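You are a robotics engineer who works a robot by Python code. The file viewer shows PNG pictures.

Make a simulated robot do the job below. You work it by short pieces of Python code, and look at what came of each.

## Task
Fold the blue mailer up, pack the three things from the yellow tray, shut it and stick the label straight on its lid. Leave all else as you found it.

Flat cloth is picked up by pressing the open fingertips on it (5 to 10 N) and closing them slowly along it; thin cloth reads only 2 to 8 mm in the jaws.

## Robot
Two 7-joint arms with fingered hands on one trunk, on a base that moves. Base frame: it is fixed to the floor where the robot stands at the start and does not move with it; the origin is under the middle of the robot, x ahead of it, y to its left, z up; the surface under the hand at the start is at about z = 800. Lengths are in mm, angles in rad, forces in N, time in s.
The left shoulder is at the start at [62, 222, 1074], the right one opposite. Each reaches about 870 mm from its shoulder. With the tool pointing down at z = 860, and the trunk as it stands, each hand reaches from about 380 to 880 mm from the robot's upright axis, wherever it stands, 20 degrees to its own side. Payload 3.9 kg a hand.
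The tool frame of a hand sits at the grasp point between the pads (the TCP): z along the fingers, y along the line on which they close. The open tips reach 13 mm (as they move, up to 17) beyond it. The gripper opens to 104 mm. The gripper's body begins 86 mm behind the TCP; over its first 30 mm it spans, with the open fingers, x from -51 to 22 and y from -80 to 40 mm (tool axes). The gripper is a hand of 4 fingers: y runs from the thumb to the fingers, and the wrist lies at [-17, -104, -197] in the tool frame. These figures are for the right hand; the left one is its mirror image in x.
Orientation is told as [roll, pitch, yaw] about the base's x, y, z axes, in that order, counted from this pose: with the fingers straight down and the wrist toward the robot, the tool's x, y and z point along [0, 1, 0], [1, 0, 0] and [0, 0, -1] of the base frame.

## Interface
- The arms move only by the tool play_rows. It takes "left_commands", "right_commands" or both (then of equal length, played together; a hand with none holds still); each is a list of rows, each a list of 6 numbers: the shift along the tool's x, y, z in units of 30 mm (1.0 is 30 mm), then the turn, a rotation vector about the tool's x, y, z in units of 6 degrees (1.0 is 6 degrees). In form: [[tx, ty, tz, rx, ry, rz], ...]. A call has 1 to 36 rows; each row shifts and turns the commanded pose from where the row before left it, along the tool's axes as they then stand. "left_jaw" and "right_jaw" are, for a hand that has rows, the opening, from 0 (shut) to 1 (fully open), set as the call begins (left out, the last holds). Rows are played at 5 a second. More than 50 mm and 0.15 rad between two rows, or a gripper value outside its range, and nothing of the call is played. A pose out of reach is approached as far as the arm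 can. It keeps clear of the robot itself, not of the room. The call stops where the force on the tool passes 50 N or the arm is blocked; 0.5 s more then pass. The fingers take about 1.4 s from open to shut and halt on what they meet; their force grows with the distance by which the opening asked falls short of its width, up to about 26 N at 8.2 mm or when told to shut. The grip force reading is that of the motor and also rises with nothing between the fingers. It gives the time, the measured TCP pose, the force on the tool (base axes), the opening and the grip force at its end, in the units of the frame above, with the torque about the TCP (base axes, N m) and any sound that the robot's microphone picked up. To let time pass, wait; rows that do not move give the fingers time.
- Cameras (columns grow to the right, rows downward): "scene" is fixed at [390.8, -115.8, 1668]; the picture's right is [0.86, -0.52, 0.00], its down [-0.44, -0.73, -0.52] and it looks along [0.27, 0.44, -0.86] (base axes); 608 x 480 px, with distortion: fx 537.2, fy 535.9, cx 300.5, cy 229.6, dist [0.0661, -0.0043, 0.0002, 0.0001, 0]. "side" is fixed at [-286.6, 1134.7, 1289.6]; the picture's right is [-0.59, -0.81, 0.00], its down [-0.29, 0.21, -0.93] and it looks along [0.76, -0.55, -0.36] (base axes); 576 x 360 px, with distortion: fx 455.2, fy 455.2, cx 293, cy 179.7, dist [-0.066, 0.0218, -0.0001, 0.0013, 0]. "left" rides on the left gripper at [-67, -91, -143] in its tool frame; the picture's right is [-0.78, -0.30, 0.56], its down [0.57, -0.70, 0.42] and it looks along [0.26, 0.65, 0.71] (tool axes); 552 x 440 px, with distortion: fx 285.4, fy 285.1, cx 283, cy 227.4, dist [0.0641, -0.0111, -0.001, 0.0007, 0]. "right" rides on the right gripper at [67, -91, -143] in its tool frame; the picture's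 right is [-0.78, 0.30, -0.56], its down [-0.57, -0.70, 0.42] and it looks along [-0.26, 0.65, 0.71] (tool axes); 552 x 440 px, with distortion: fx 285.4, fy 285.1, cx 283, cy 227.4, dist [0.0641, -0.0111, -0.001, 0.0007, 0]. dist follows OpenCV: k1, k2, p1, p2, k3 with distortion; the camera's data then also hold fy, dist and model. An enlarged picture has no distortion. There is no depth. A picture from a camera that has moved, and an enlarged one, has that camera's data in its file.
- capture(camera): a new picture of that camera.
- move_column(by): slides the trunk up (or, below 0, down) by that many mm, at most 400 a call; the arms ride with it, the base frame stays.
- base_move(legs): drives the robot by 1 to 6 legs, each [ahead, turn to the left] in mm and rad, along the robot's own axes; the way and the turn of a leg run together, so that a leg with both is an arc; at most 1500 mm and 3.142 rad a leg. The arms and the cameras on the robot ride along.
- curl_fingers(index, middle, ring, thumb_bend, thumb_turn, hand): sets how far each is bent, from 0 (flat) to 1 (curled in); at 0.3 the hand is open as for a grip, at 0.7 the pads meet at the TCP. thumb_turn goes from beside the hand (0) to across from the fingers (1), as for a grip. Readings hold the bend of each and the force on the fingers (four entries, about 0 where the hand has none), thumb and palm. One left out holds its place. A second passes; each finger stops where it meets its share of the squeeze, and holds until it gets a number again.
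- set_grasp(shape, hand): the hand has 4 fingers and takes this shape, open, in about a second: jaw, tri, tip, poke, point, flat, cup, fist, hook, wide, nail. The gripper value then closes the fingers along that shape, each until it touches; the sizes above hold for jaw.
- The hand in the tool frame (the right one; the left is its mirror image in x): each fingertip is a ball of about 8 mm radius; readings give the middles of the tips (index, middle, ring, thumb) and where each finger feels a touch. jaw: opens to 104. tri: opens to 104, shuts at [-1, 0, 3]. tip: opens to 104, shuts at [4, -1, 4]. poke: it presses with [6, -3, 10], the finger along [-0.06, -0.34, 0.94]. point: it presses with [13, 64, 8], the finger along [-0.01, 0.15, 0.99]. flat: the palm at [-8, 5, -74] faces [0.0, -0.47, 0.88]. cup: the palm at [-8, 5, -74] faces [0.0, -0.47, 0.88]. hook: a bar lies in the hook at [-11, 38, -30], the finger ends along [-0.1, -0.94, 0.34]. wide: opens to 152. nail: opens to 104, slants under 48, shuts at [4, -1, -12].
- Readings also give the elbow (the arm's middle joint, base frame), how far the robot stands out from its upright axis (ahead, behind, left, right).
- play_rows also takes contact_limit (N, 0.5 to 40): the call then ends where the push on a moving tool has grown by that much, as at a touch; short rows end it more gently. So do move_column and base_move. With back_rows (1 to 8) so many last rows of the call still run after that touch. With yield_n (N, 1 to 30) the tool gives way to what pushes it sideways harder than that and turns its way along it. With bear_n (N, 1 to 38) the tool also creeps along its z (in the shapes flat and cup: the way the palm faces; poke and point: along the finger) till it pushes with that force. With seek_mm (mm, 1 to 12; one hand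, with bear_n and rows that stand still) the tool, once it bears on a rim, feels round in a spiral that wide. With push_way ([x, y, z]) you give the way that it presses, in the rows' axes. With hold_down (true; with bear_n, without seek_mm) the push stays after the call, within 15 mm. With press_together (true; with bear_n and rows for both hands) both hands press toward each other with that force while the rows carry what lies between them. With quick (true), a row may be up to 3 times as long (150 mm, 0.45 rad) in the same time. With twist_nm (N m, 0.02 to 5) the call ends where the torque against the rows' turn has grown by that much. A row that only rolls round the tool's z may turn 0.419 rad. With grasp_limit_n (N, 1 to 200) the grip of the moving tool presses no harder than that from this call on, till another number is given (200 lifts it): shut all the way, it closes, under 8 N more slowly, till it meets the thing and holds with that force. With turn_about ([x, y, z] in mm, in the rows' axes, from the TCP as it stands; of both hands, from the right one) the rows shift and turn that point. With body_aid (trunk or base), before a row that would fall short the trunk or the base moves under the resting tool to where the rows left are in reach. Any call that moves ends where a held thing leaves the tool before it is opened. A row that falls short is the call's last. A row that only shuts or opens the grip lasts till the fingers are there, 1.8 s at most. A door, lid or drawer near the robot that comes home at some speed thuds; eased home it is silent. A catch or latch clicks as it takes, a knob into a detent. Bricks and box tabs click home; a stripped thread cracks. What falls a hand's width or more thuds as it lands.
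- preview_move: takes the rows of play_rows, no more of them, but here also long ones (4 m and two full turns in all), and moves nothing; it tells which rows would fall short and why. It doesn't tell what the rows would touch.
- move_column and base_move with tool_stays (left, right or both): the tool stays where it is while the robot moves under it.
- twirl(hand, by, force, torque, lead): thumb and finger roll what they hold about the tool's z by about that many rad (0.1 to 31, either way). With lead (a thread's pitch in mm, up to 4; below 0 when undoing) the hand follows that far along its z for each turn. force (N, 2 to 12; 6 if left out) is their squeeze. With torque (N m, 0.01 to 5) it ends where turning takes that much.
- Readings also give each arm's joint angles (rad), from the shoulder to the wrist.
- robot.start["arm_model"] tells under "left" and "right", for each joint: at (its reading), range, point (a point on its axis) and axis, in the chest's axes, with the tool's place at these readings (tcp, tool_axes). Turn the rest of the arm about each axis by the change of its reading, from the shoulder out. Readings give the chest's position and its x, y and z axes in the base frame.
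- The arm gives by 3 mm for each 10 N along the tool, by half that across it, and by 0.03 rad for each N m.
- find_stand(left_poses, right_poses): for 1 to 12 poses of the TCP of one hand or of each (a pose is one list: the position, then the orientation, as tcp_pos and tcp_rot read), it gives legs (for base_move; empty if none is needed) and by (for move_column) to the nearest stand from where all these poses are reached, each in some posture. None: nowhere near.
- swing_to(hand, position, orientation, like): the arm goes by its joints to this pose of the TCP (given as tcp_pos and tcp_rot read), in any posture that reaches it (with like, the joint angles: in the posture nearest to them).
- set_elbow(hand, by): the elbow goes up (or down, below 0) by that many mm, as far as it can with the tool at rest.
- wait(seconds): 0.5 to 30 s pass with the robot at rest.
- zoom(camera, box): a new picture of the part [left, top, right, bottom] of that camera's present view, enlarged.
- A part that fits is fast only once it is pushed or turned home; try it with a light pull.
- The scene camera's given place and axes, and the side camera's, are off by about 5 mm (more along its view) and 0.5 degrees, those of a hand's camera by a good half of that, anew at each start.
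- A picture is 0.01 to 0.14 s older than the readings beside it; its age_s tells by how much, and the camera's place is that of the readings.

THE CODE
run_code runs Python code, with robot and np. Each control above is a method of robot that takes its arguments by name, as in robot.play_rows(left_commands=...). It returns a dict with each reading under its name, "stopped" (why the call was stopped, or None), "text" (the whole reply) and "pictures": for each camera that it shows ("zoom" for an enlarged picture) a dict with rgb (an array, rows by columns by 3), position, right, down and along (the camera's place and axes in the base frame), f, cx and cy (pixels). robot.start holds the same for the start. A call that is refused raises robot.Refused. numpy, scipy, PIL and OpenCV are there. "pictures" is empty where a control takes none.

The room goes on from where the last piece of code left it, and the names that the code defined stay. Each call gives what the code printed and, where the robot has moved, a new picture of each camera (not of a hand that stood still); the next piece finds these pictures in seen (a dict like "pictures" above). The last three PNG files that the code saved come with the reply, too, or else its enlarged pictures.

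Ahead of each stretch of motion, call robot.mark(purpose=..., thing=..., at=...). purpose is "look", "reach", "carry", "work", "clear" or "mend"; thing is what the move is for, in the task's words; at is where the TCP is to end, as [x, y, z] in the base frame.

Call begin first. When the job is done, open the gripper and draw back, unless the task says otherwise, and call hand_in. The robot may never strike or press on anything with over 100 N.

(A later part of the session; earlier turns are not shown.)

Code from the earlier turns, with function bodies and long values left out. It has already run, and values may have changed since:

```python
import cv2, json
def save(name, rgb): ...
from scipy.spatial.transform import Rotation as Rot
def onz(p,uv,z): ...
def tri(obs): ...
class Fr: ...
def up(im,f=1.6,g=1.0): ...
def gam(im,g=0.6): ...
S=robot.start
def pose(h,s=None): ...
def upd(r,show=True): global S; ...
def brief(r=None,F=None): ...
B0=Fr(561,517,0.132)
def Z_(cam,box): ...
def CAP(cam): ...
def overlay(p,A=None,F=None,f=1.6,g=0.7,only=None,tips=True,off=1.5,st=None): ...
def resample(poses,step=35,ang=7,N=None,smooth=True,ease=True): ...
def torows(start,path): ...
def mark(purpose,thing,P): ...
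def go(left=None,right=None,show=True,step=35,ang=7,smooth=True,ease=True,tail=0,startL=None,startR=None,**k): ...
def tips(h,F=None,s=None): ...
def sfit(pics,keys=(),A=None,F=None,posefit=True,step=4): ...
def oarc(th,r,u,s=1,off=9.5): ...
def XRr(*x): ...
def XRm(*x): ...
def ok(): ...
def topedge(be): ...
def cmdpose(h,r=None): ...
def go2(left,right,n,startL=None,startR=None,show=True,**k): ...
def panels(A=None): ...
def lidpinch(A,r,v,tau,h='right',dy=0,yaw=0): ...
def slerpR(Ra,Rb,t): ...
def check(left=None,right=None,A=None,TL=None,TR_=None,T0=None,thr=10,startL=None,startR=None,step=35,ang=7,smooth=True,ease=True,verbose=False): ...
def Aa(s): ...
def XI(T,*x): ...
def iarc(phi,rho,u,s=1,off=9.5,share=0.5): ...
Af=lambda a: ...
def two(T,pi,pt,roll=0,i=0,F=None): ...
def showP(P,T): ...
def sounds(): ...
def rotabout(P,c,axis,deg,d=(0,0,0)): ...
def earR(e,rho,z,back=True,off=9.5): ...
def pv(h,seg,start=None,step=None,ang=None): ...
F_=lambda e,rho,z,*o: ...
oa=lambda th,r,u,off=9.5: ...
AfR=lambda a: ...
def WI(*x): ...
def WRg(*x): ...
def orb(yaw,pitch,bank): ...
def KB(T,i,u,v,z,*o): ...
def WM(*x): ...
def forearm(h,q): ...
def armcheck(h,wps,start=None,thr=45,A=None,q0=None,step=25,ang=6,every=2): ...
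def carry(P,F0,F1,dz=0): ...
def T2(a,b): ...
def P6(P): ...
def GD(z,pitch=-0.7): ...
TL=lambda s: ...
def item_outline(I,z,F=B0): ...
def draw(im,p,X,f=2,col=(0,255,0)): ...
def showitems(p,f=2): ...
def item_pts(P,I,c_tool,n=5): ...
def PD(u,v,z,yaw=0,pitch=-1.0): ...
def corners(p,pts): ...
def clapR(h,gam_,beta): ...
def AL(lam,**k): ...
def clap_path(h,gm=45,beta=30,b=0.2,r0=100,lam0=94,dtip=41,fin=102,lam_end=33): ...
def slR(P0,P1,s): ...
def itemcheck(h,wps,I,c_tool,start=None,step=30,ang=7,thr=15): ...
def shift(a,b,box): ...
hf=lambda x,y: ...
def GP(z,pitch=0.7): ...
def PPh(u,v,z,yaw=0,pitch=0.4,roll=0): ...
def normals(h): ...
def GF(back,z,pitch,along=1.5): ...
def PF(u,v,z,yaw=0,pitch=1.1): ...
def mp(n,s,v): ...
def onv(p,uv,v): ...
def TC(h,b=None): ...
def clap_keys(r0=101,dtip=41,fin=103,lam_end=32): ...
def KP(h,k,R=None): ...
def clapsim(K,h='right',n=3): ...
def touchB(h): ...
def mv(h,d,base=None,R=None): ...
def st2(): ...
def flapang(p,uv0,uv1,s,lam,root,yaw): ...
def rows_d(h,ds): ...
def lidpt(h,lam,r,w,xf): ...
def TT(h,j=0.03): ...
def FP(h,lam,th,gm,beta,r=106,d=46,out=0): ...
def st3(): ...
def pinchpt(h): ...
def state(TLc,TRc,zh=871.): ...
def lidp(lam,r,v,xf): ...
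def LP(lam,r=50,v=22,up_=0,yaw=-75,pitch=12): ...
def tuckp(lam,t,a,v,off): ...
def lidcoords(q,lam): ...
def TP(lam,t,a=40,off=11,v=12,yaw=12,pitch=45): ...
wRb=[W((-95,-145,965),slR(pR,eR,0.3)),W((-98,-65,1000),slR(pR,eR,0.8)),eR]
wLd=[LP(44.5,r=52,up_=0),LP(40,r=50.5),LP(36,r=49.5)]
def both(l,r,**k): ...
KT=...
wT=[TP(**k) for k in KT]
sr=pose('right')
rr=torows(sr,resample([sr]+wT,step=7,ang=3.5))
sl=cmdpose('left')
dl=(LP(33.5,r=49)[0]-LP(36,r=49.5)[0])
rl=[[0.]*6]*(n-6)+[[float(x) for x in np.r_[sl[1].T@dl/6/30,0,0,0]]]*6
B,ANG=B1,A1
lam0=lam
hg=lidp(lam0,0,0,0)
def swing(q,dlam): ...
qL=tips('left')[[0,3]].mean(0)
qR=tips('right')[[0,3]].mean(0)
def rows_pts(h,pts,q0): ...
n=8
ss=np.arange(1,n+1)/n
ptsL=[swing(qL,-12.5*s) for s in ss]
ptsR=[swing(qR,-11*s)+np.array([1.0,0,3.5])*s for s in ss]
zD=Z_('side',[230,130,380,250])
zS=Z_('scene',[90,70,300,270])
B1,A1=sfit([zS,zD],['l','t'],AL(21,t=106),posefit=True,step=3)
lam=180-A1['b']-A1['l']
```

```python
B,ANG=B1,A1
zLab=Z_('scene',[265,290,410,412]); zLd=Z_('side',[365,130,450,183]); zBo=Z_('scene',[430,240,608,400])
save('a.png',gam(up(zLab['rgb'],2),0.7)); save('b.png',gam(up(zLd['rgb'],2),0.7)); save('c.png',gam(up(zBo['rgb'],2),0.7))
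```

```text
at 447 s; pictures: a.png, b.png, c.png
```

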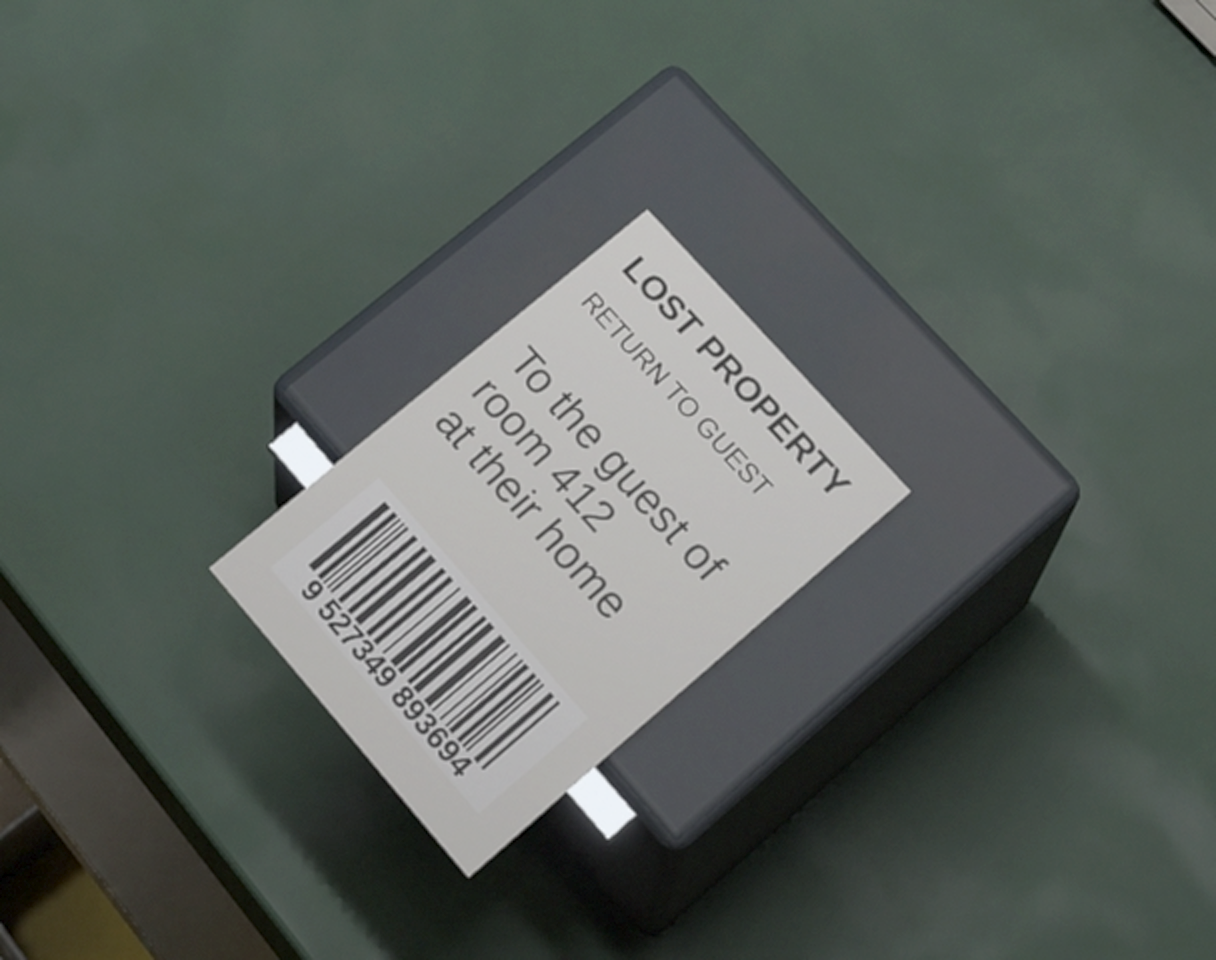

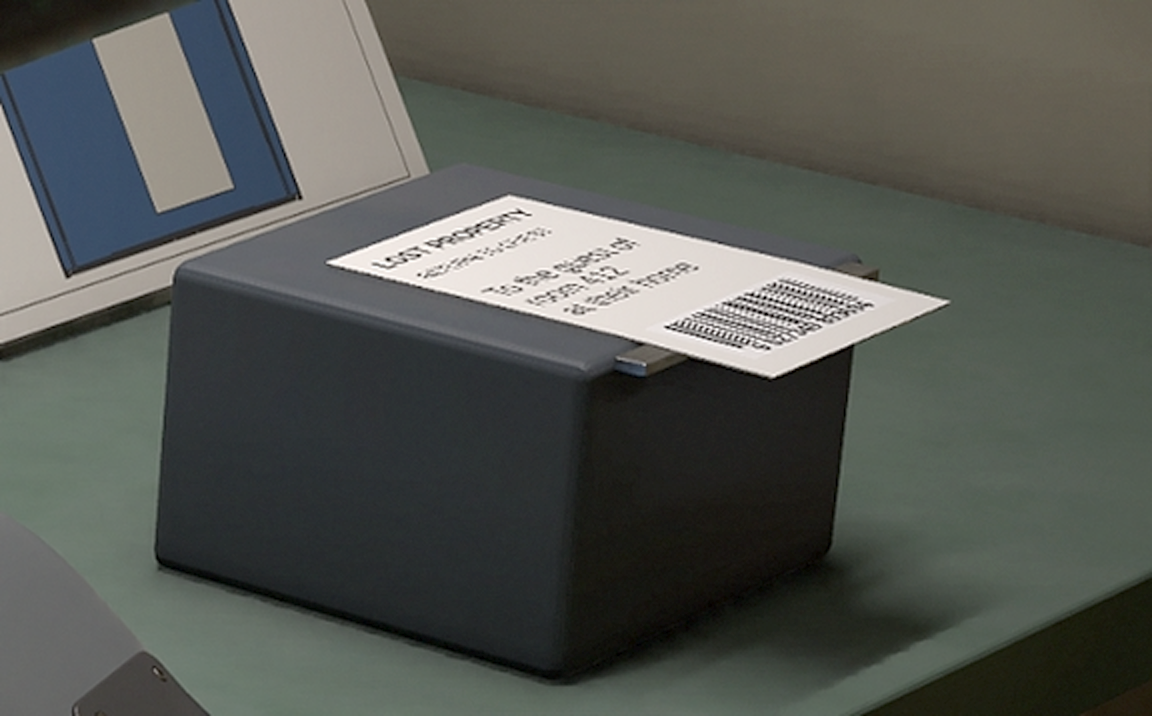

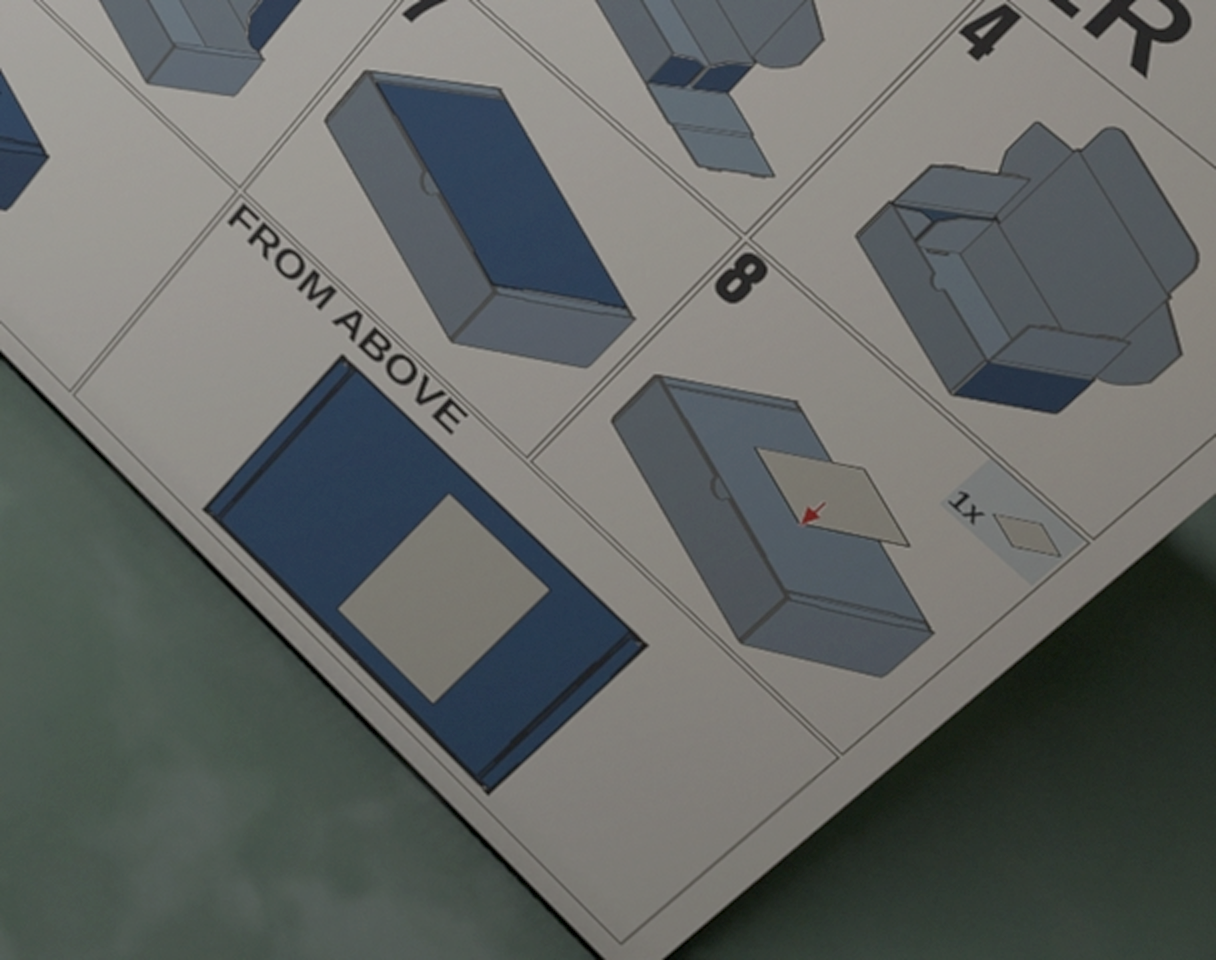

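```python
sc={'FL':(647,209),'FR':(910,491),'NR':(469,878),'NL':(209,568)}
sd={'FL':(327,261),'FR':(510,194),'NR':(951,302),'NL':(773,378)}
LC={}
for k in sc:
    X,e=tri([(zLab,hf(*sc[k])),(zLd,hf(*sd[k]))]); LC[k]=X; print(k,np.round(B0.l(X),1),e)
for a,b in [('FL','FR'),('FR','NR'),('NR','NL'),('NL','FL')]: print(a,b,np.linalg.norm(LC[a]-LC[b]).round(1))
Hm=cv2.getPerspectiveTransform(np.float32([(342,356),(646,646),(488,792),(205,510)]),np.float32([(75,115),(75,-115),(-75,-115),(-75,115)]))
print(cv2.perspectiveTransform(np.float32([[(450,494),(549,590),(434,703),(339,609)]]),Hm))
save(up(zLab['rgb'],2),'a.png'); save(up(zLd['rgb'],2),'b.png'); save(up(zBo['rgb'],2),'c.png')
```

```text
FL [ -11.  -403.   876.3] [0.6, 0.6]
FR [ -10.6 -478.6  876.3] [0.6, 0.6]
NR [-123.9 -479.7  874.9] [0.7, 0.7]
NL [-124.3 -403.7  874.8] [0.6, 0.6]
FL FR 75.6
FR NR 113.3
NR NL 76.0
NL FL 113.3
[[[ 57.672  17.56 ]
  [ 57.152 -57.856]
  [-56.61  -58.364]
  [-56.706  17.581]]]
Traceback (most recent call last):
  File "code244", line 9, in <module>
    save(up(zLab['rgb'],2),'a.png'); save(up(zLd['rgb'],2),'b.png'); save(up(zBo['rgb'],2),'c.png')
    ~~~~^^^^^^^^^^^^^^^^^^^^^^^^^^^
  File "code1", line 4, in save
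    def save(name, rgb): Image.fromarray(np.asarray(rgb).astype(np.uint8)).save(name)
                                         ~~~~~~~~~~~~~~~~~~~~~~^^^^^^^^^^
ValueError: invalid literal for int() with base 10: np.str_('a.png')
at 447 s; pictures: none, as the robot has not moved
```

```python
save('a.png',up(zLab['rgb'],2)); save('b.png',up(zLd['rgb'],2)); save('c.png',up(zBo['rgb'],2))
```

```text
at 447 s; pictures: a.png, b.png, c.png
```

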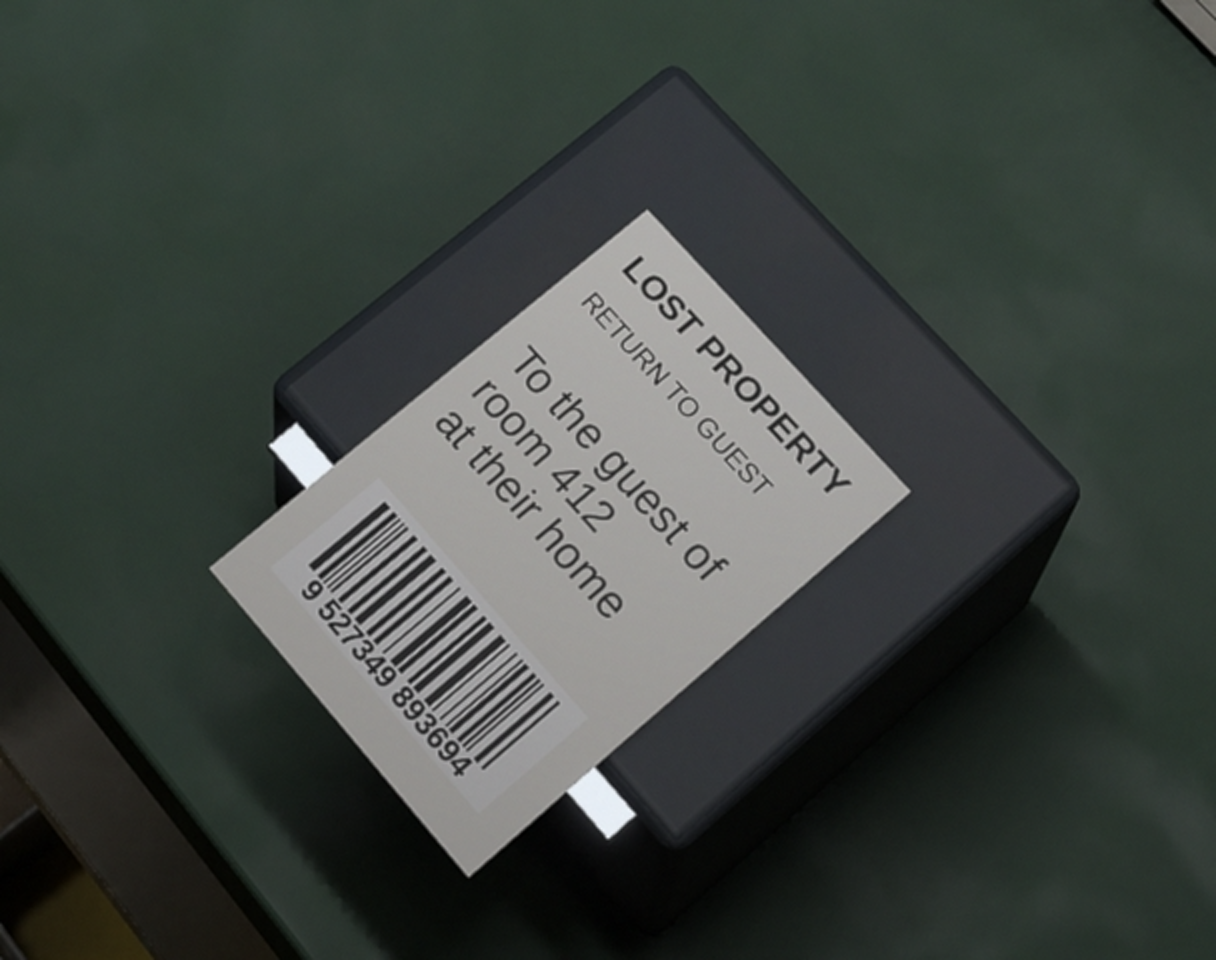

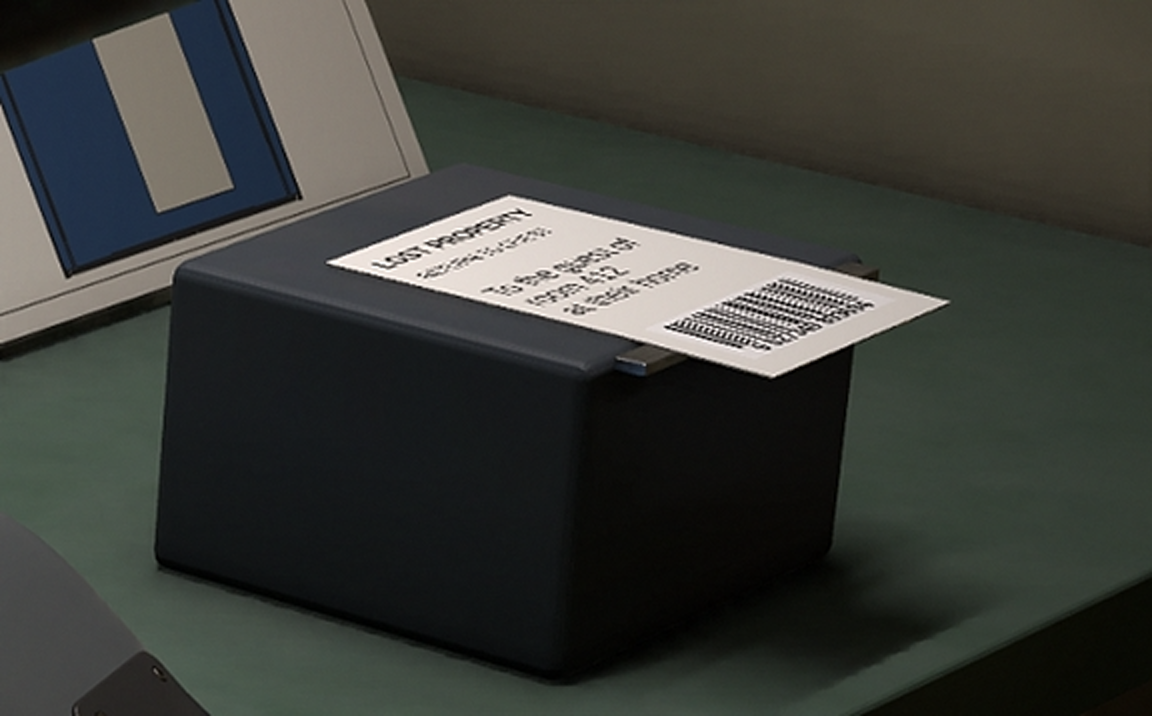

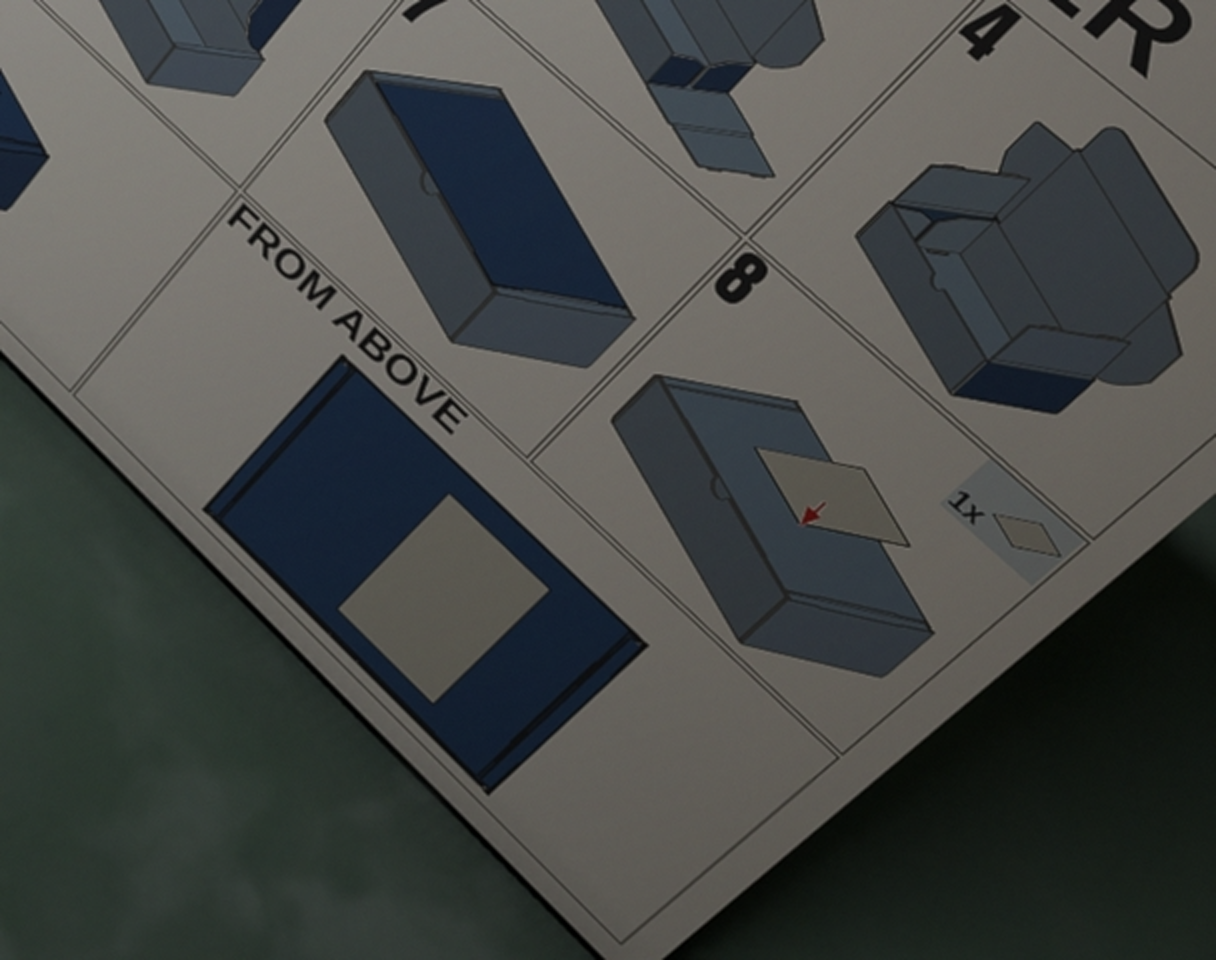

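```python
for nm,px in [('top',[(675,66),(1079,492),(677,848),(275,385)]),('bar',[(270,446),(297,423),(609,838),(635,815)])]:
    print(nm,[np.round(B0.l(onz(zLab,hf(*p),874.5)).ravel(),1) for p in px])
a=CAP('scene'); b=Z_('side',[200,80,440,280]); c=Z_('scene',[60,60,330,300])
save('a.png',gam(up(a['rgb'],2),0.7)); save('b.png',gam(up(b['rgb'],2),0.7)); save('c.png',gam(up(c['rgb'],2),0.7))
brief(S)
```

```text
top [array([  15.3, -382.7,  874.5]), array([  15.7, -499. ,  874.5]), array([ -89.9, -499.8,  874.5]), array([ -90.8, -383.1,  874.5])]
bar [array([ -99.3, -392.1,  874.5]), array([ -92.3, -391.8,  874.5]), array([ -98.4, -490.4,  874.5]), array([ -91.8, -490.3,  874.5])]
t 443.8 stopped: None
  L box [ 31.7  23.  903.4] rpy [  0.5 -12.1 -75.8] F [ 3.  -1.5  2.8] w 0.0 ff [0.0, 0.0, 0.0, 0.1, 0.0, 0.1]
  R box [-73.3   5.  890. ] rpy [  0.2 -70.2  11.6] F [-5.1  0.4  0.4] w 0.0 ff [9.0, 0.0, 0.0, 0.1, 0.1, 0.0]
at 449 s; pictures: a.png, b.png, c.png
```

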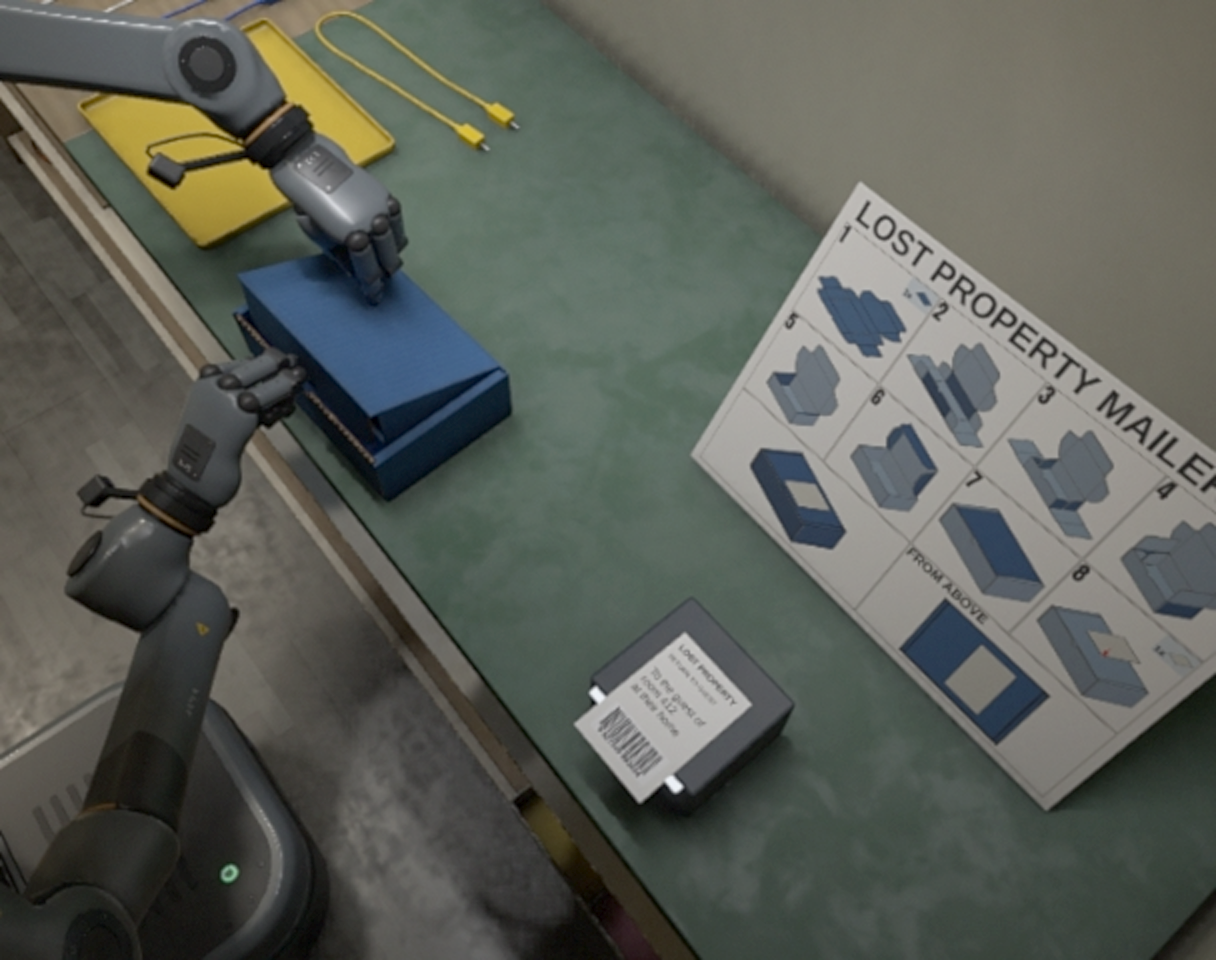

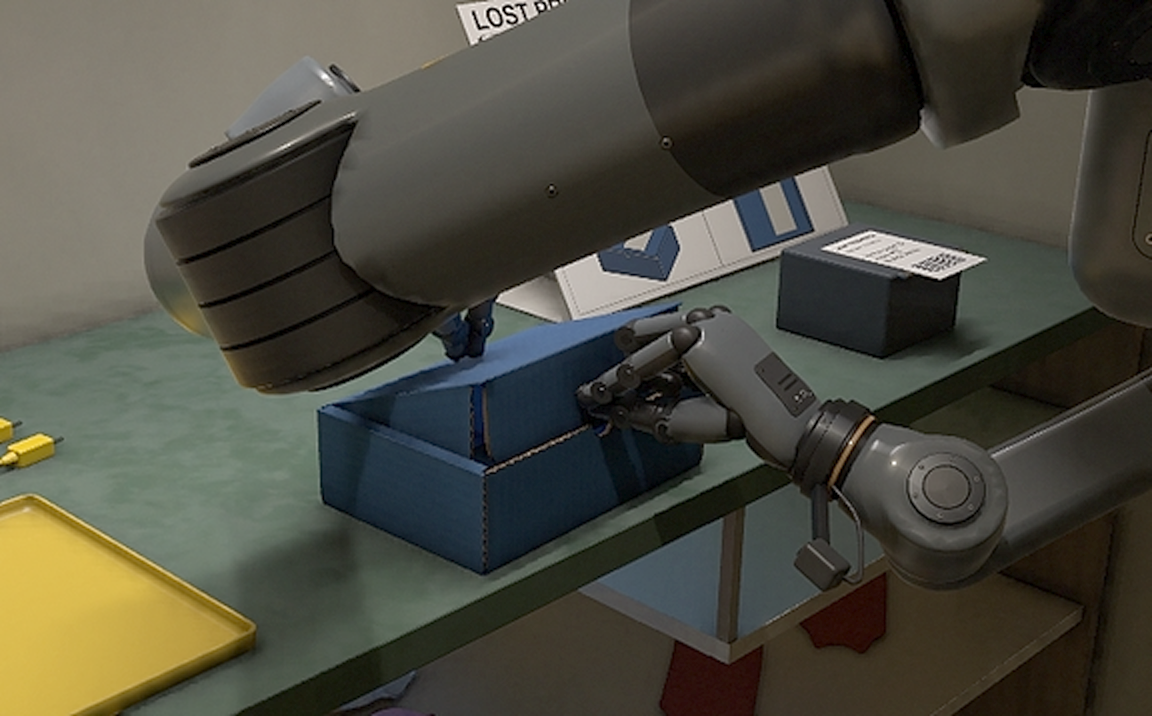

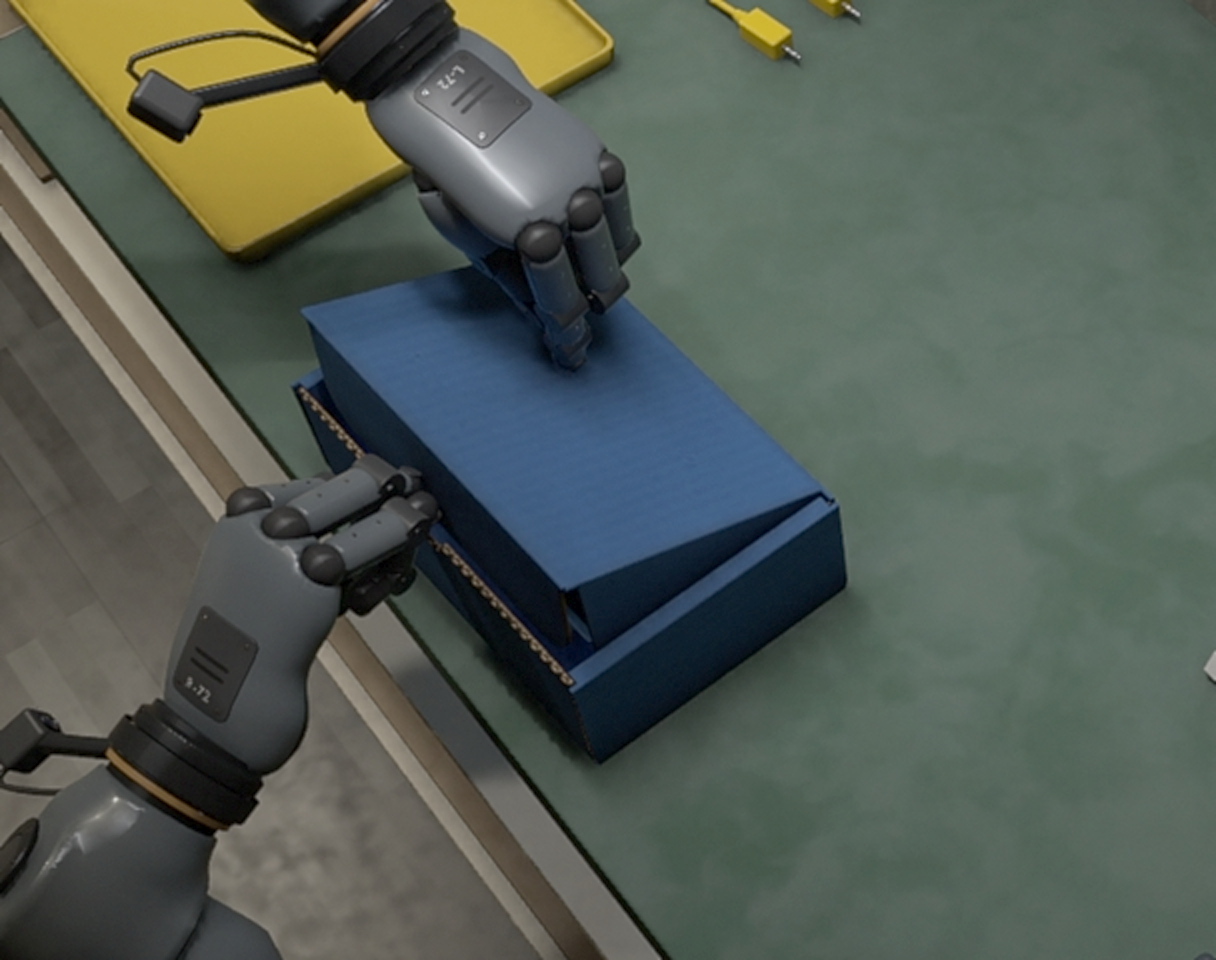

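```python
pL=cmdpose('left'); print(B.l(pL[0]).round(1), B.l(LP(21)[0]).round(1), B.l(LP(0)[0]).round(1), B.l(LP(-3)[0]).round(1))
wl=[LP(14),LP(7),LP(0),LP(-3)]
pr,Rr=pose('right')
wr=[(pr+B.R@np.array([-20,-4,2.]),Rr),(pr+B.R@np.array([-36,-14,2.]),Rr)]
mark('work','lid of the blue mailer',wl[-1])
r=go(left=wl,right=wr,step=6,ang=3,tail=2,contact_limit=16)
sounds()
a=Z_('side',[200,80,440,280]); c=Z_('scene',[60,60,330,300])
save('a.png',gam(up(a['rgb'],2),0.7)); save('c.png',gam(up(c['rgb'],2),0.7))
```

```text
[ 31.2  23.2 902.6] [ 30.5  25.4 902.2] [ 26.7  25.4 884.4] [ 26.7  25.4 881.8]
t 451.8 stopped: None
  L box [ 24.9  23.9 882.3] rpy [ -0.1 -11.7 -75.2] F [1.2 1.1 6.2] w 0.0 ff [0.0, 0.0, 0.0, 0.0, 0.0, 0.0]
  R box [-106.9   -8.   891.9] rpy [  0.3 -70.1  11.2] F [ 0.2 -0.2 -0.2] w 0.0 ff [0.1, 0.1, 0.0, 0.0, 0.0, 0.1]
at 452 s; pictures: scene, right, left, side, a.png, c.png
```

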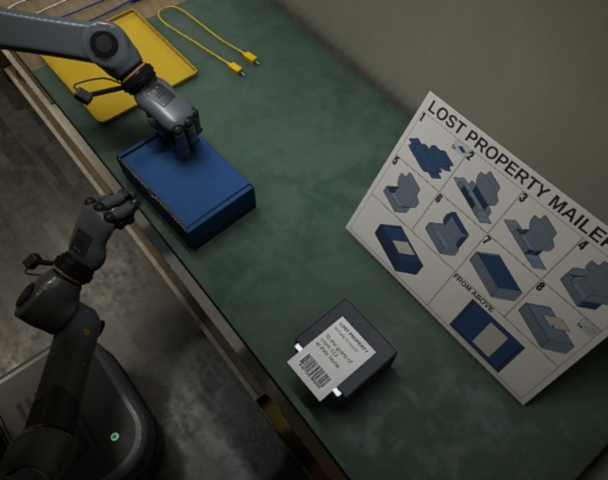

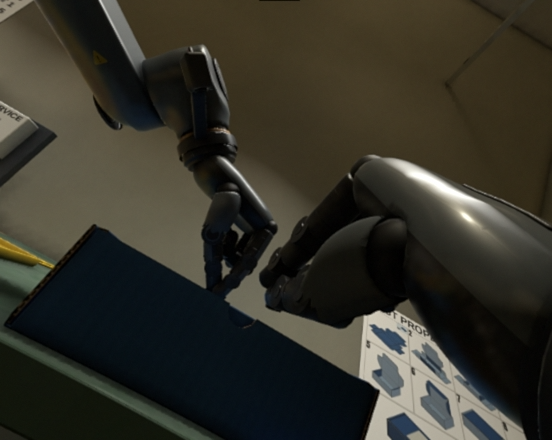

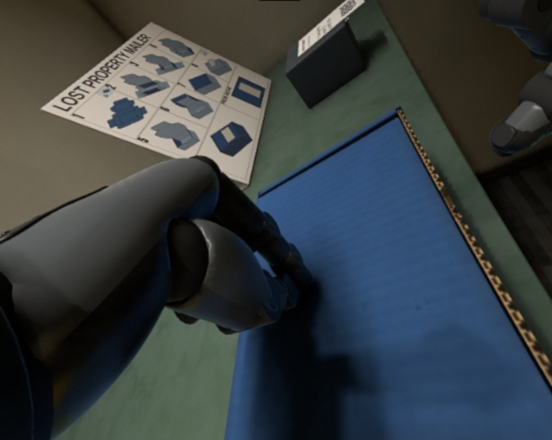

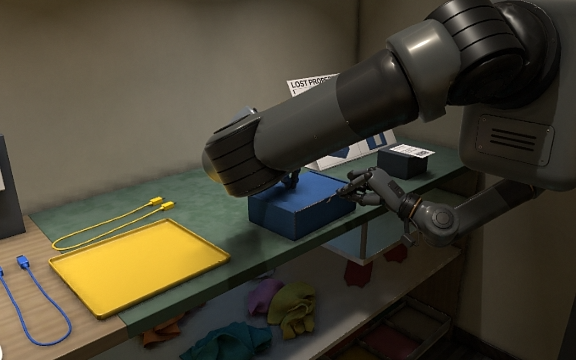

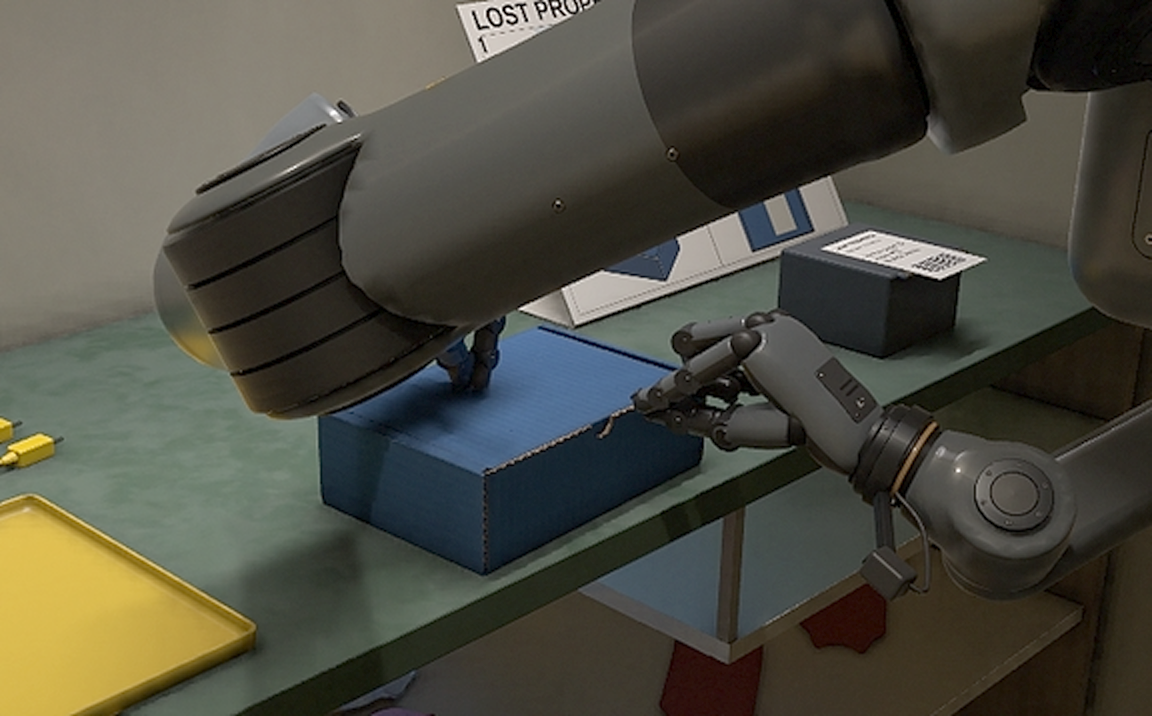

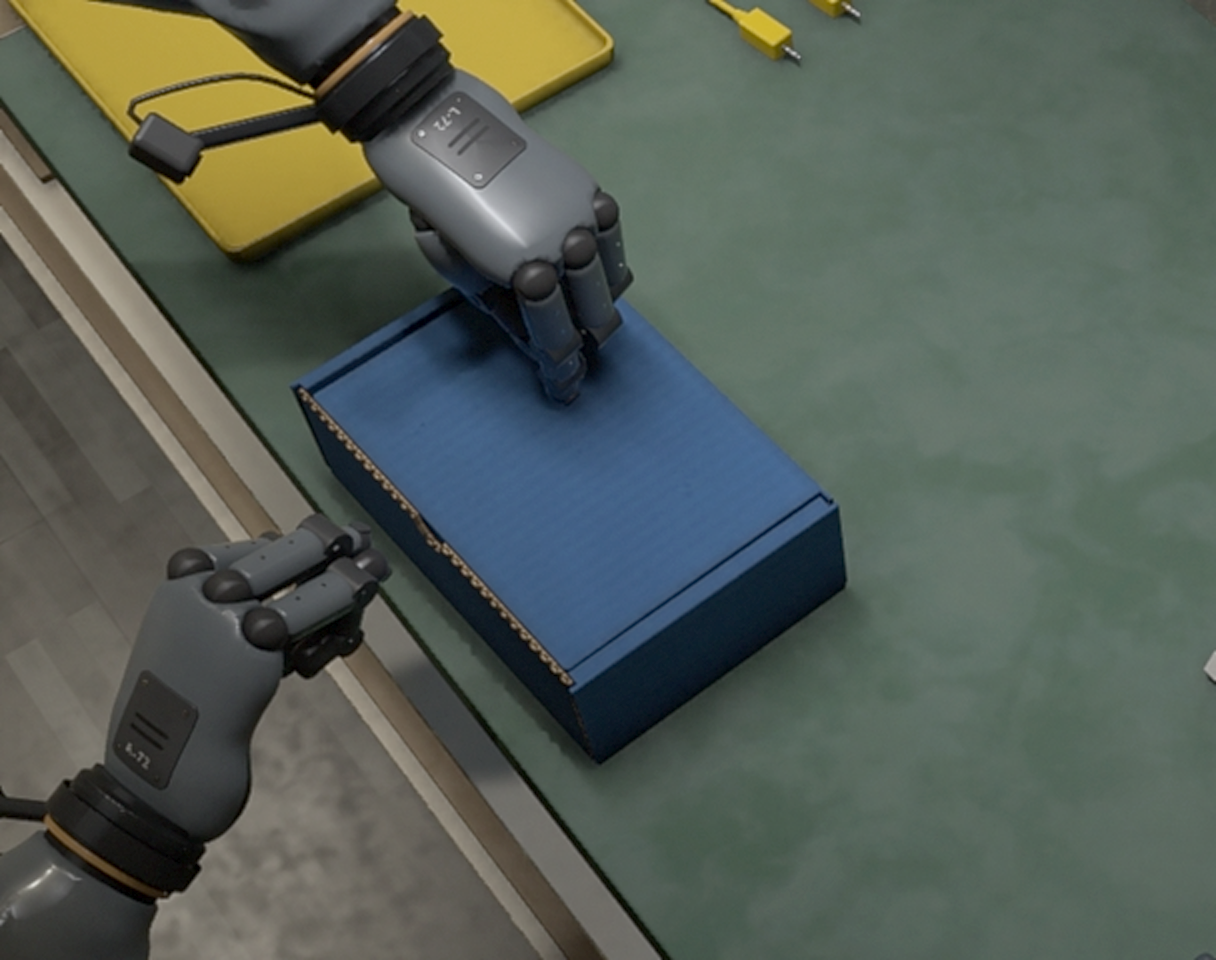

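```python
a=Z_('side',[260,160,370,250]); c=Z_('scene',[105,120,270,260]); d=CAP('left')
B2,A2=sfit([Z_('scene',[90,70,300,270]),Z_('side',[230,130,380,250])],(),AL(-1.5),True)
save('a.png',overlay(a,AL(-1.5),B,f=2,g=0.6,tips=False)); save('c.png',overlay(c,AL(-1.5),B,f=2,g=0.6,tips=False)); save('b.png',gam(up(a['rgb'],2),0.6))
print(ANG)
print(S['right_joint angles'],S['left_joint angles'])
```

```text
Traceback (most recent call last):
  File "code248", line 2, in <module>
    B2,A2=sfit([Z_('scene',[90,70,300,270]),Z_('side',[230,130,380,250])],(),AL(-1.5),True)
          ~~~~^^^^^^^^^^^^^^^^^^^^^^^^^^^^^^^^^^^^^^^^^^^^^^^^^^^^^^^^^^^^^^^^^^^^^^^^^^^^^
  File "code31", line 30, in sfit
    x=minimize(cost,x,method='Nelder-Mead',options=dict(initial_simplex=np.vstack([x,x+st*np.eye(n)]),xatol=0.08,fatol=1,maxfev=110*n)).x
      ~~~~~~~~^^^^^^^^^^^^^^^^^^^^^^^^^^^^^^^^^^^^^^^^^^^^^^^^^^^^^^^^^^^^^^^^^^^^^^^^^^^^^^^^^^^^^^^^^^^^^^^^^^^^^^^^^^^^^^^^^^^^^^^^^
  File "code31", line 24, in cost
    G,a=un(x); c=0
        ~~^^^
  File "code31", line 21, in un
    G=Fr(*(F.w([x[0],x[1],0])[:2]),F.th+x[2]*0.006) if posefit else F
           ^^^
AttributeError: 'bool' object has no attribute 'w'
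at 455 s; pictures: 853_zoom.png, 855_zoom.png, 856_zoom.png
```

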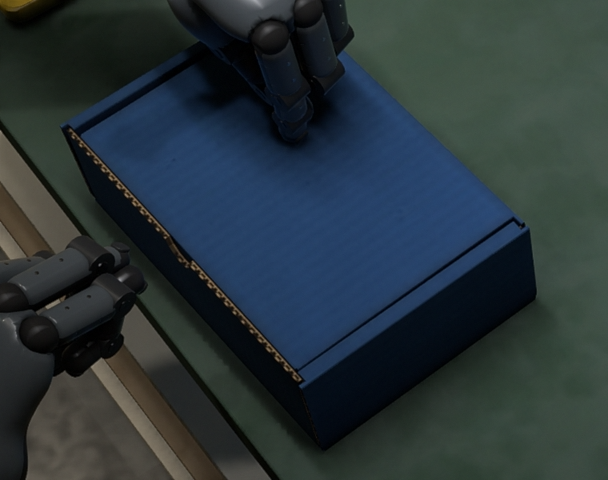

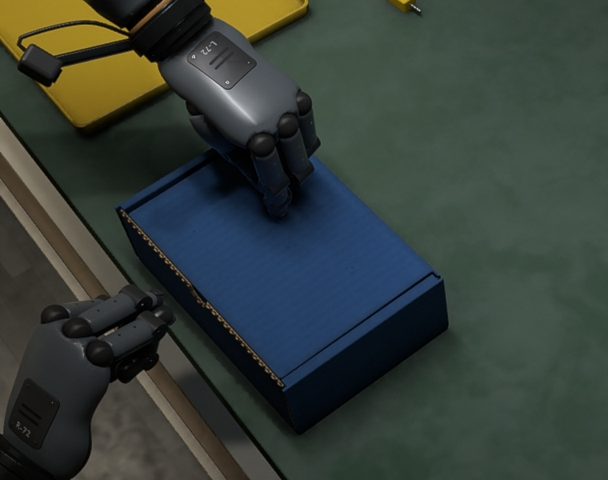

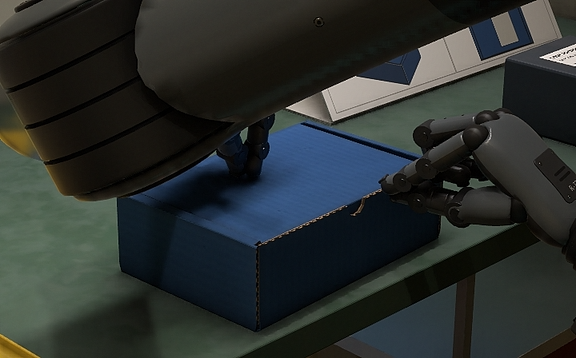

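```python
B2,A2=sfit([Z_('scene',[90,70,300,270]),Z_('side',[230,130,380,250])],(),AL(-1.5))
save('a.png',overlay(a,AL(-1.5),B,f=2,g=0.6,tips=False)); save('c.png',overlay(c,AL(-1.5),B,f=2,g=0.6,tips=False)); save('b.png',gam(up(a['rgb'],2),0.6))
print(ANG)
print(S['right_joint angles'],S['left_joint angles'])
```

```text
pose in B0 [-43.4   3.7] 2.19 deg {} cost 613 -> 600
{'f': 89, 'b': 89, 'l': np.float64(69.99657555919401), 't': np.float64(109.51091981350696), 'efL': 90, 'efR': 90, 'ebL': 90, 'ebR': 90, 'dL': 90, 'dR': 90, 'oL': 90, 'oR': 90, 'rL': 90, 'rR': 90, 'iL': 90, 'iR': 90, 'tilt': 0, 'tb': 0}
[0.091, 0.618, -1.134, 1.658, -1.873, -1.072, 2.297] [0.78, 0.806, -0.991, 1.332, -1.276, 0.747, 2.098]
at 458 s; pictures: a.png, c.png, b.png
```

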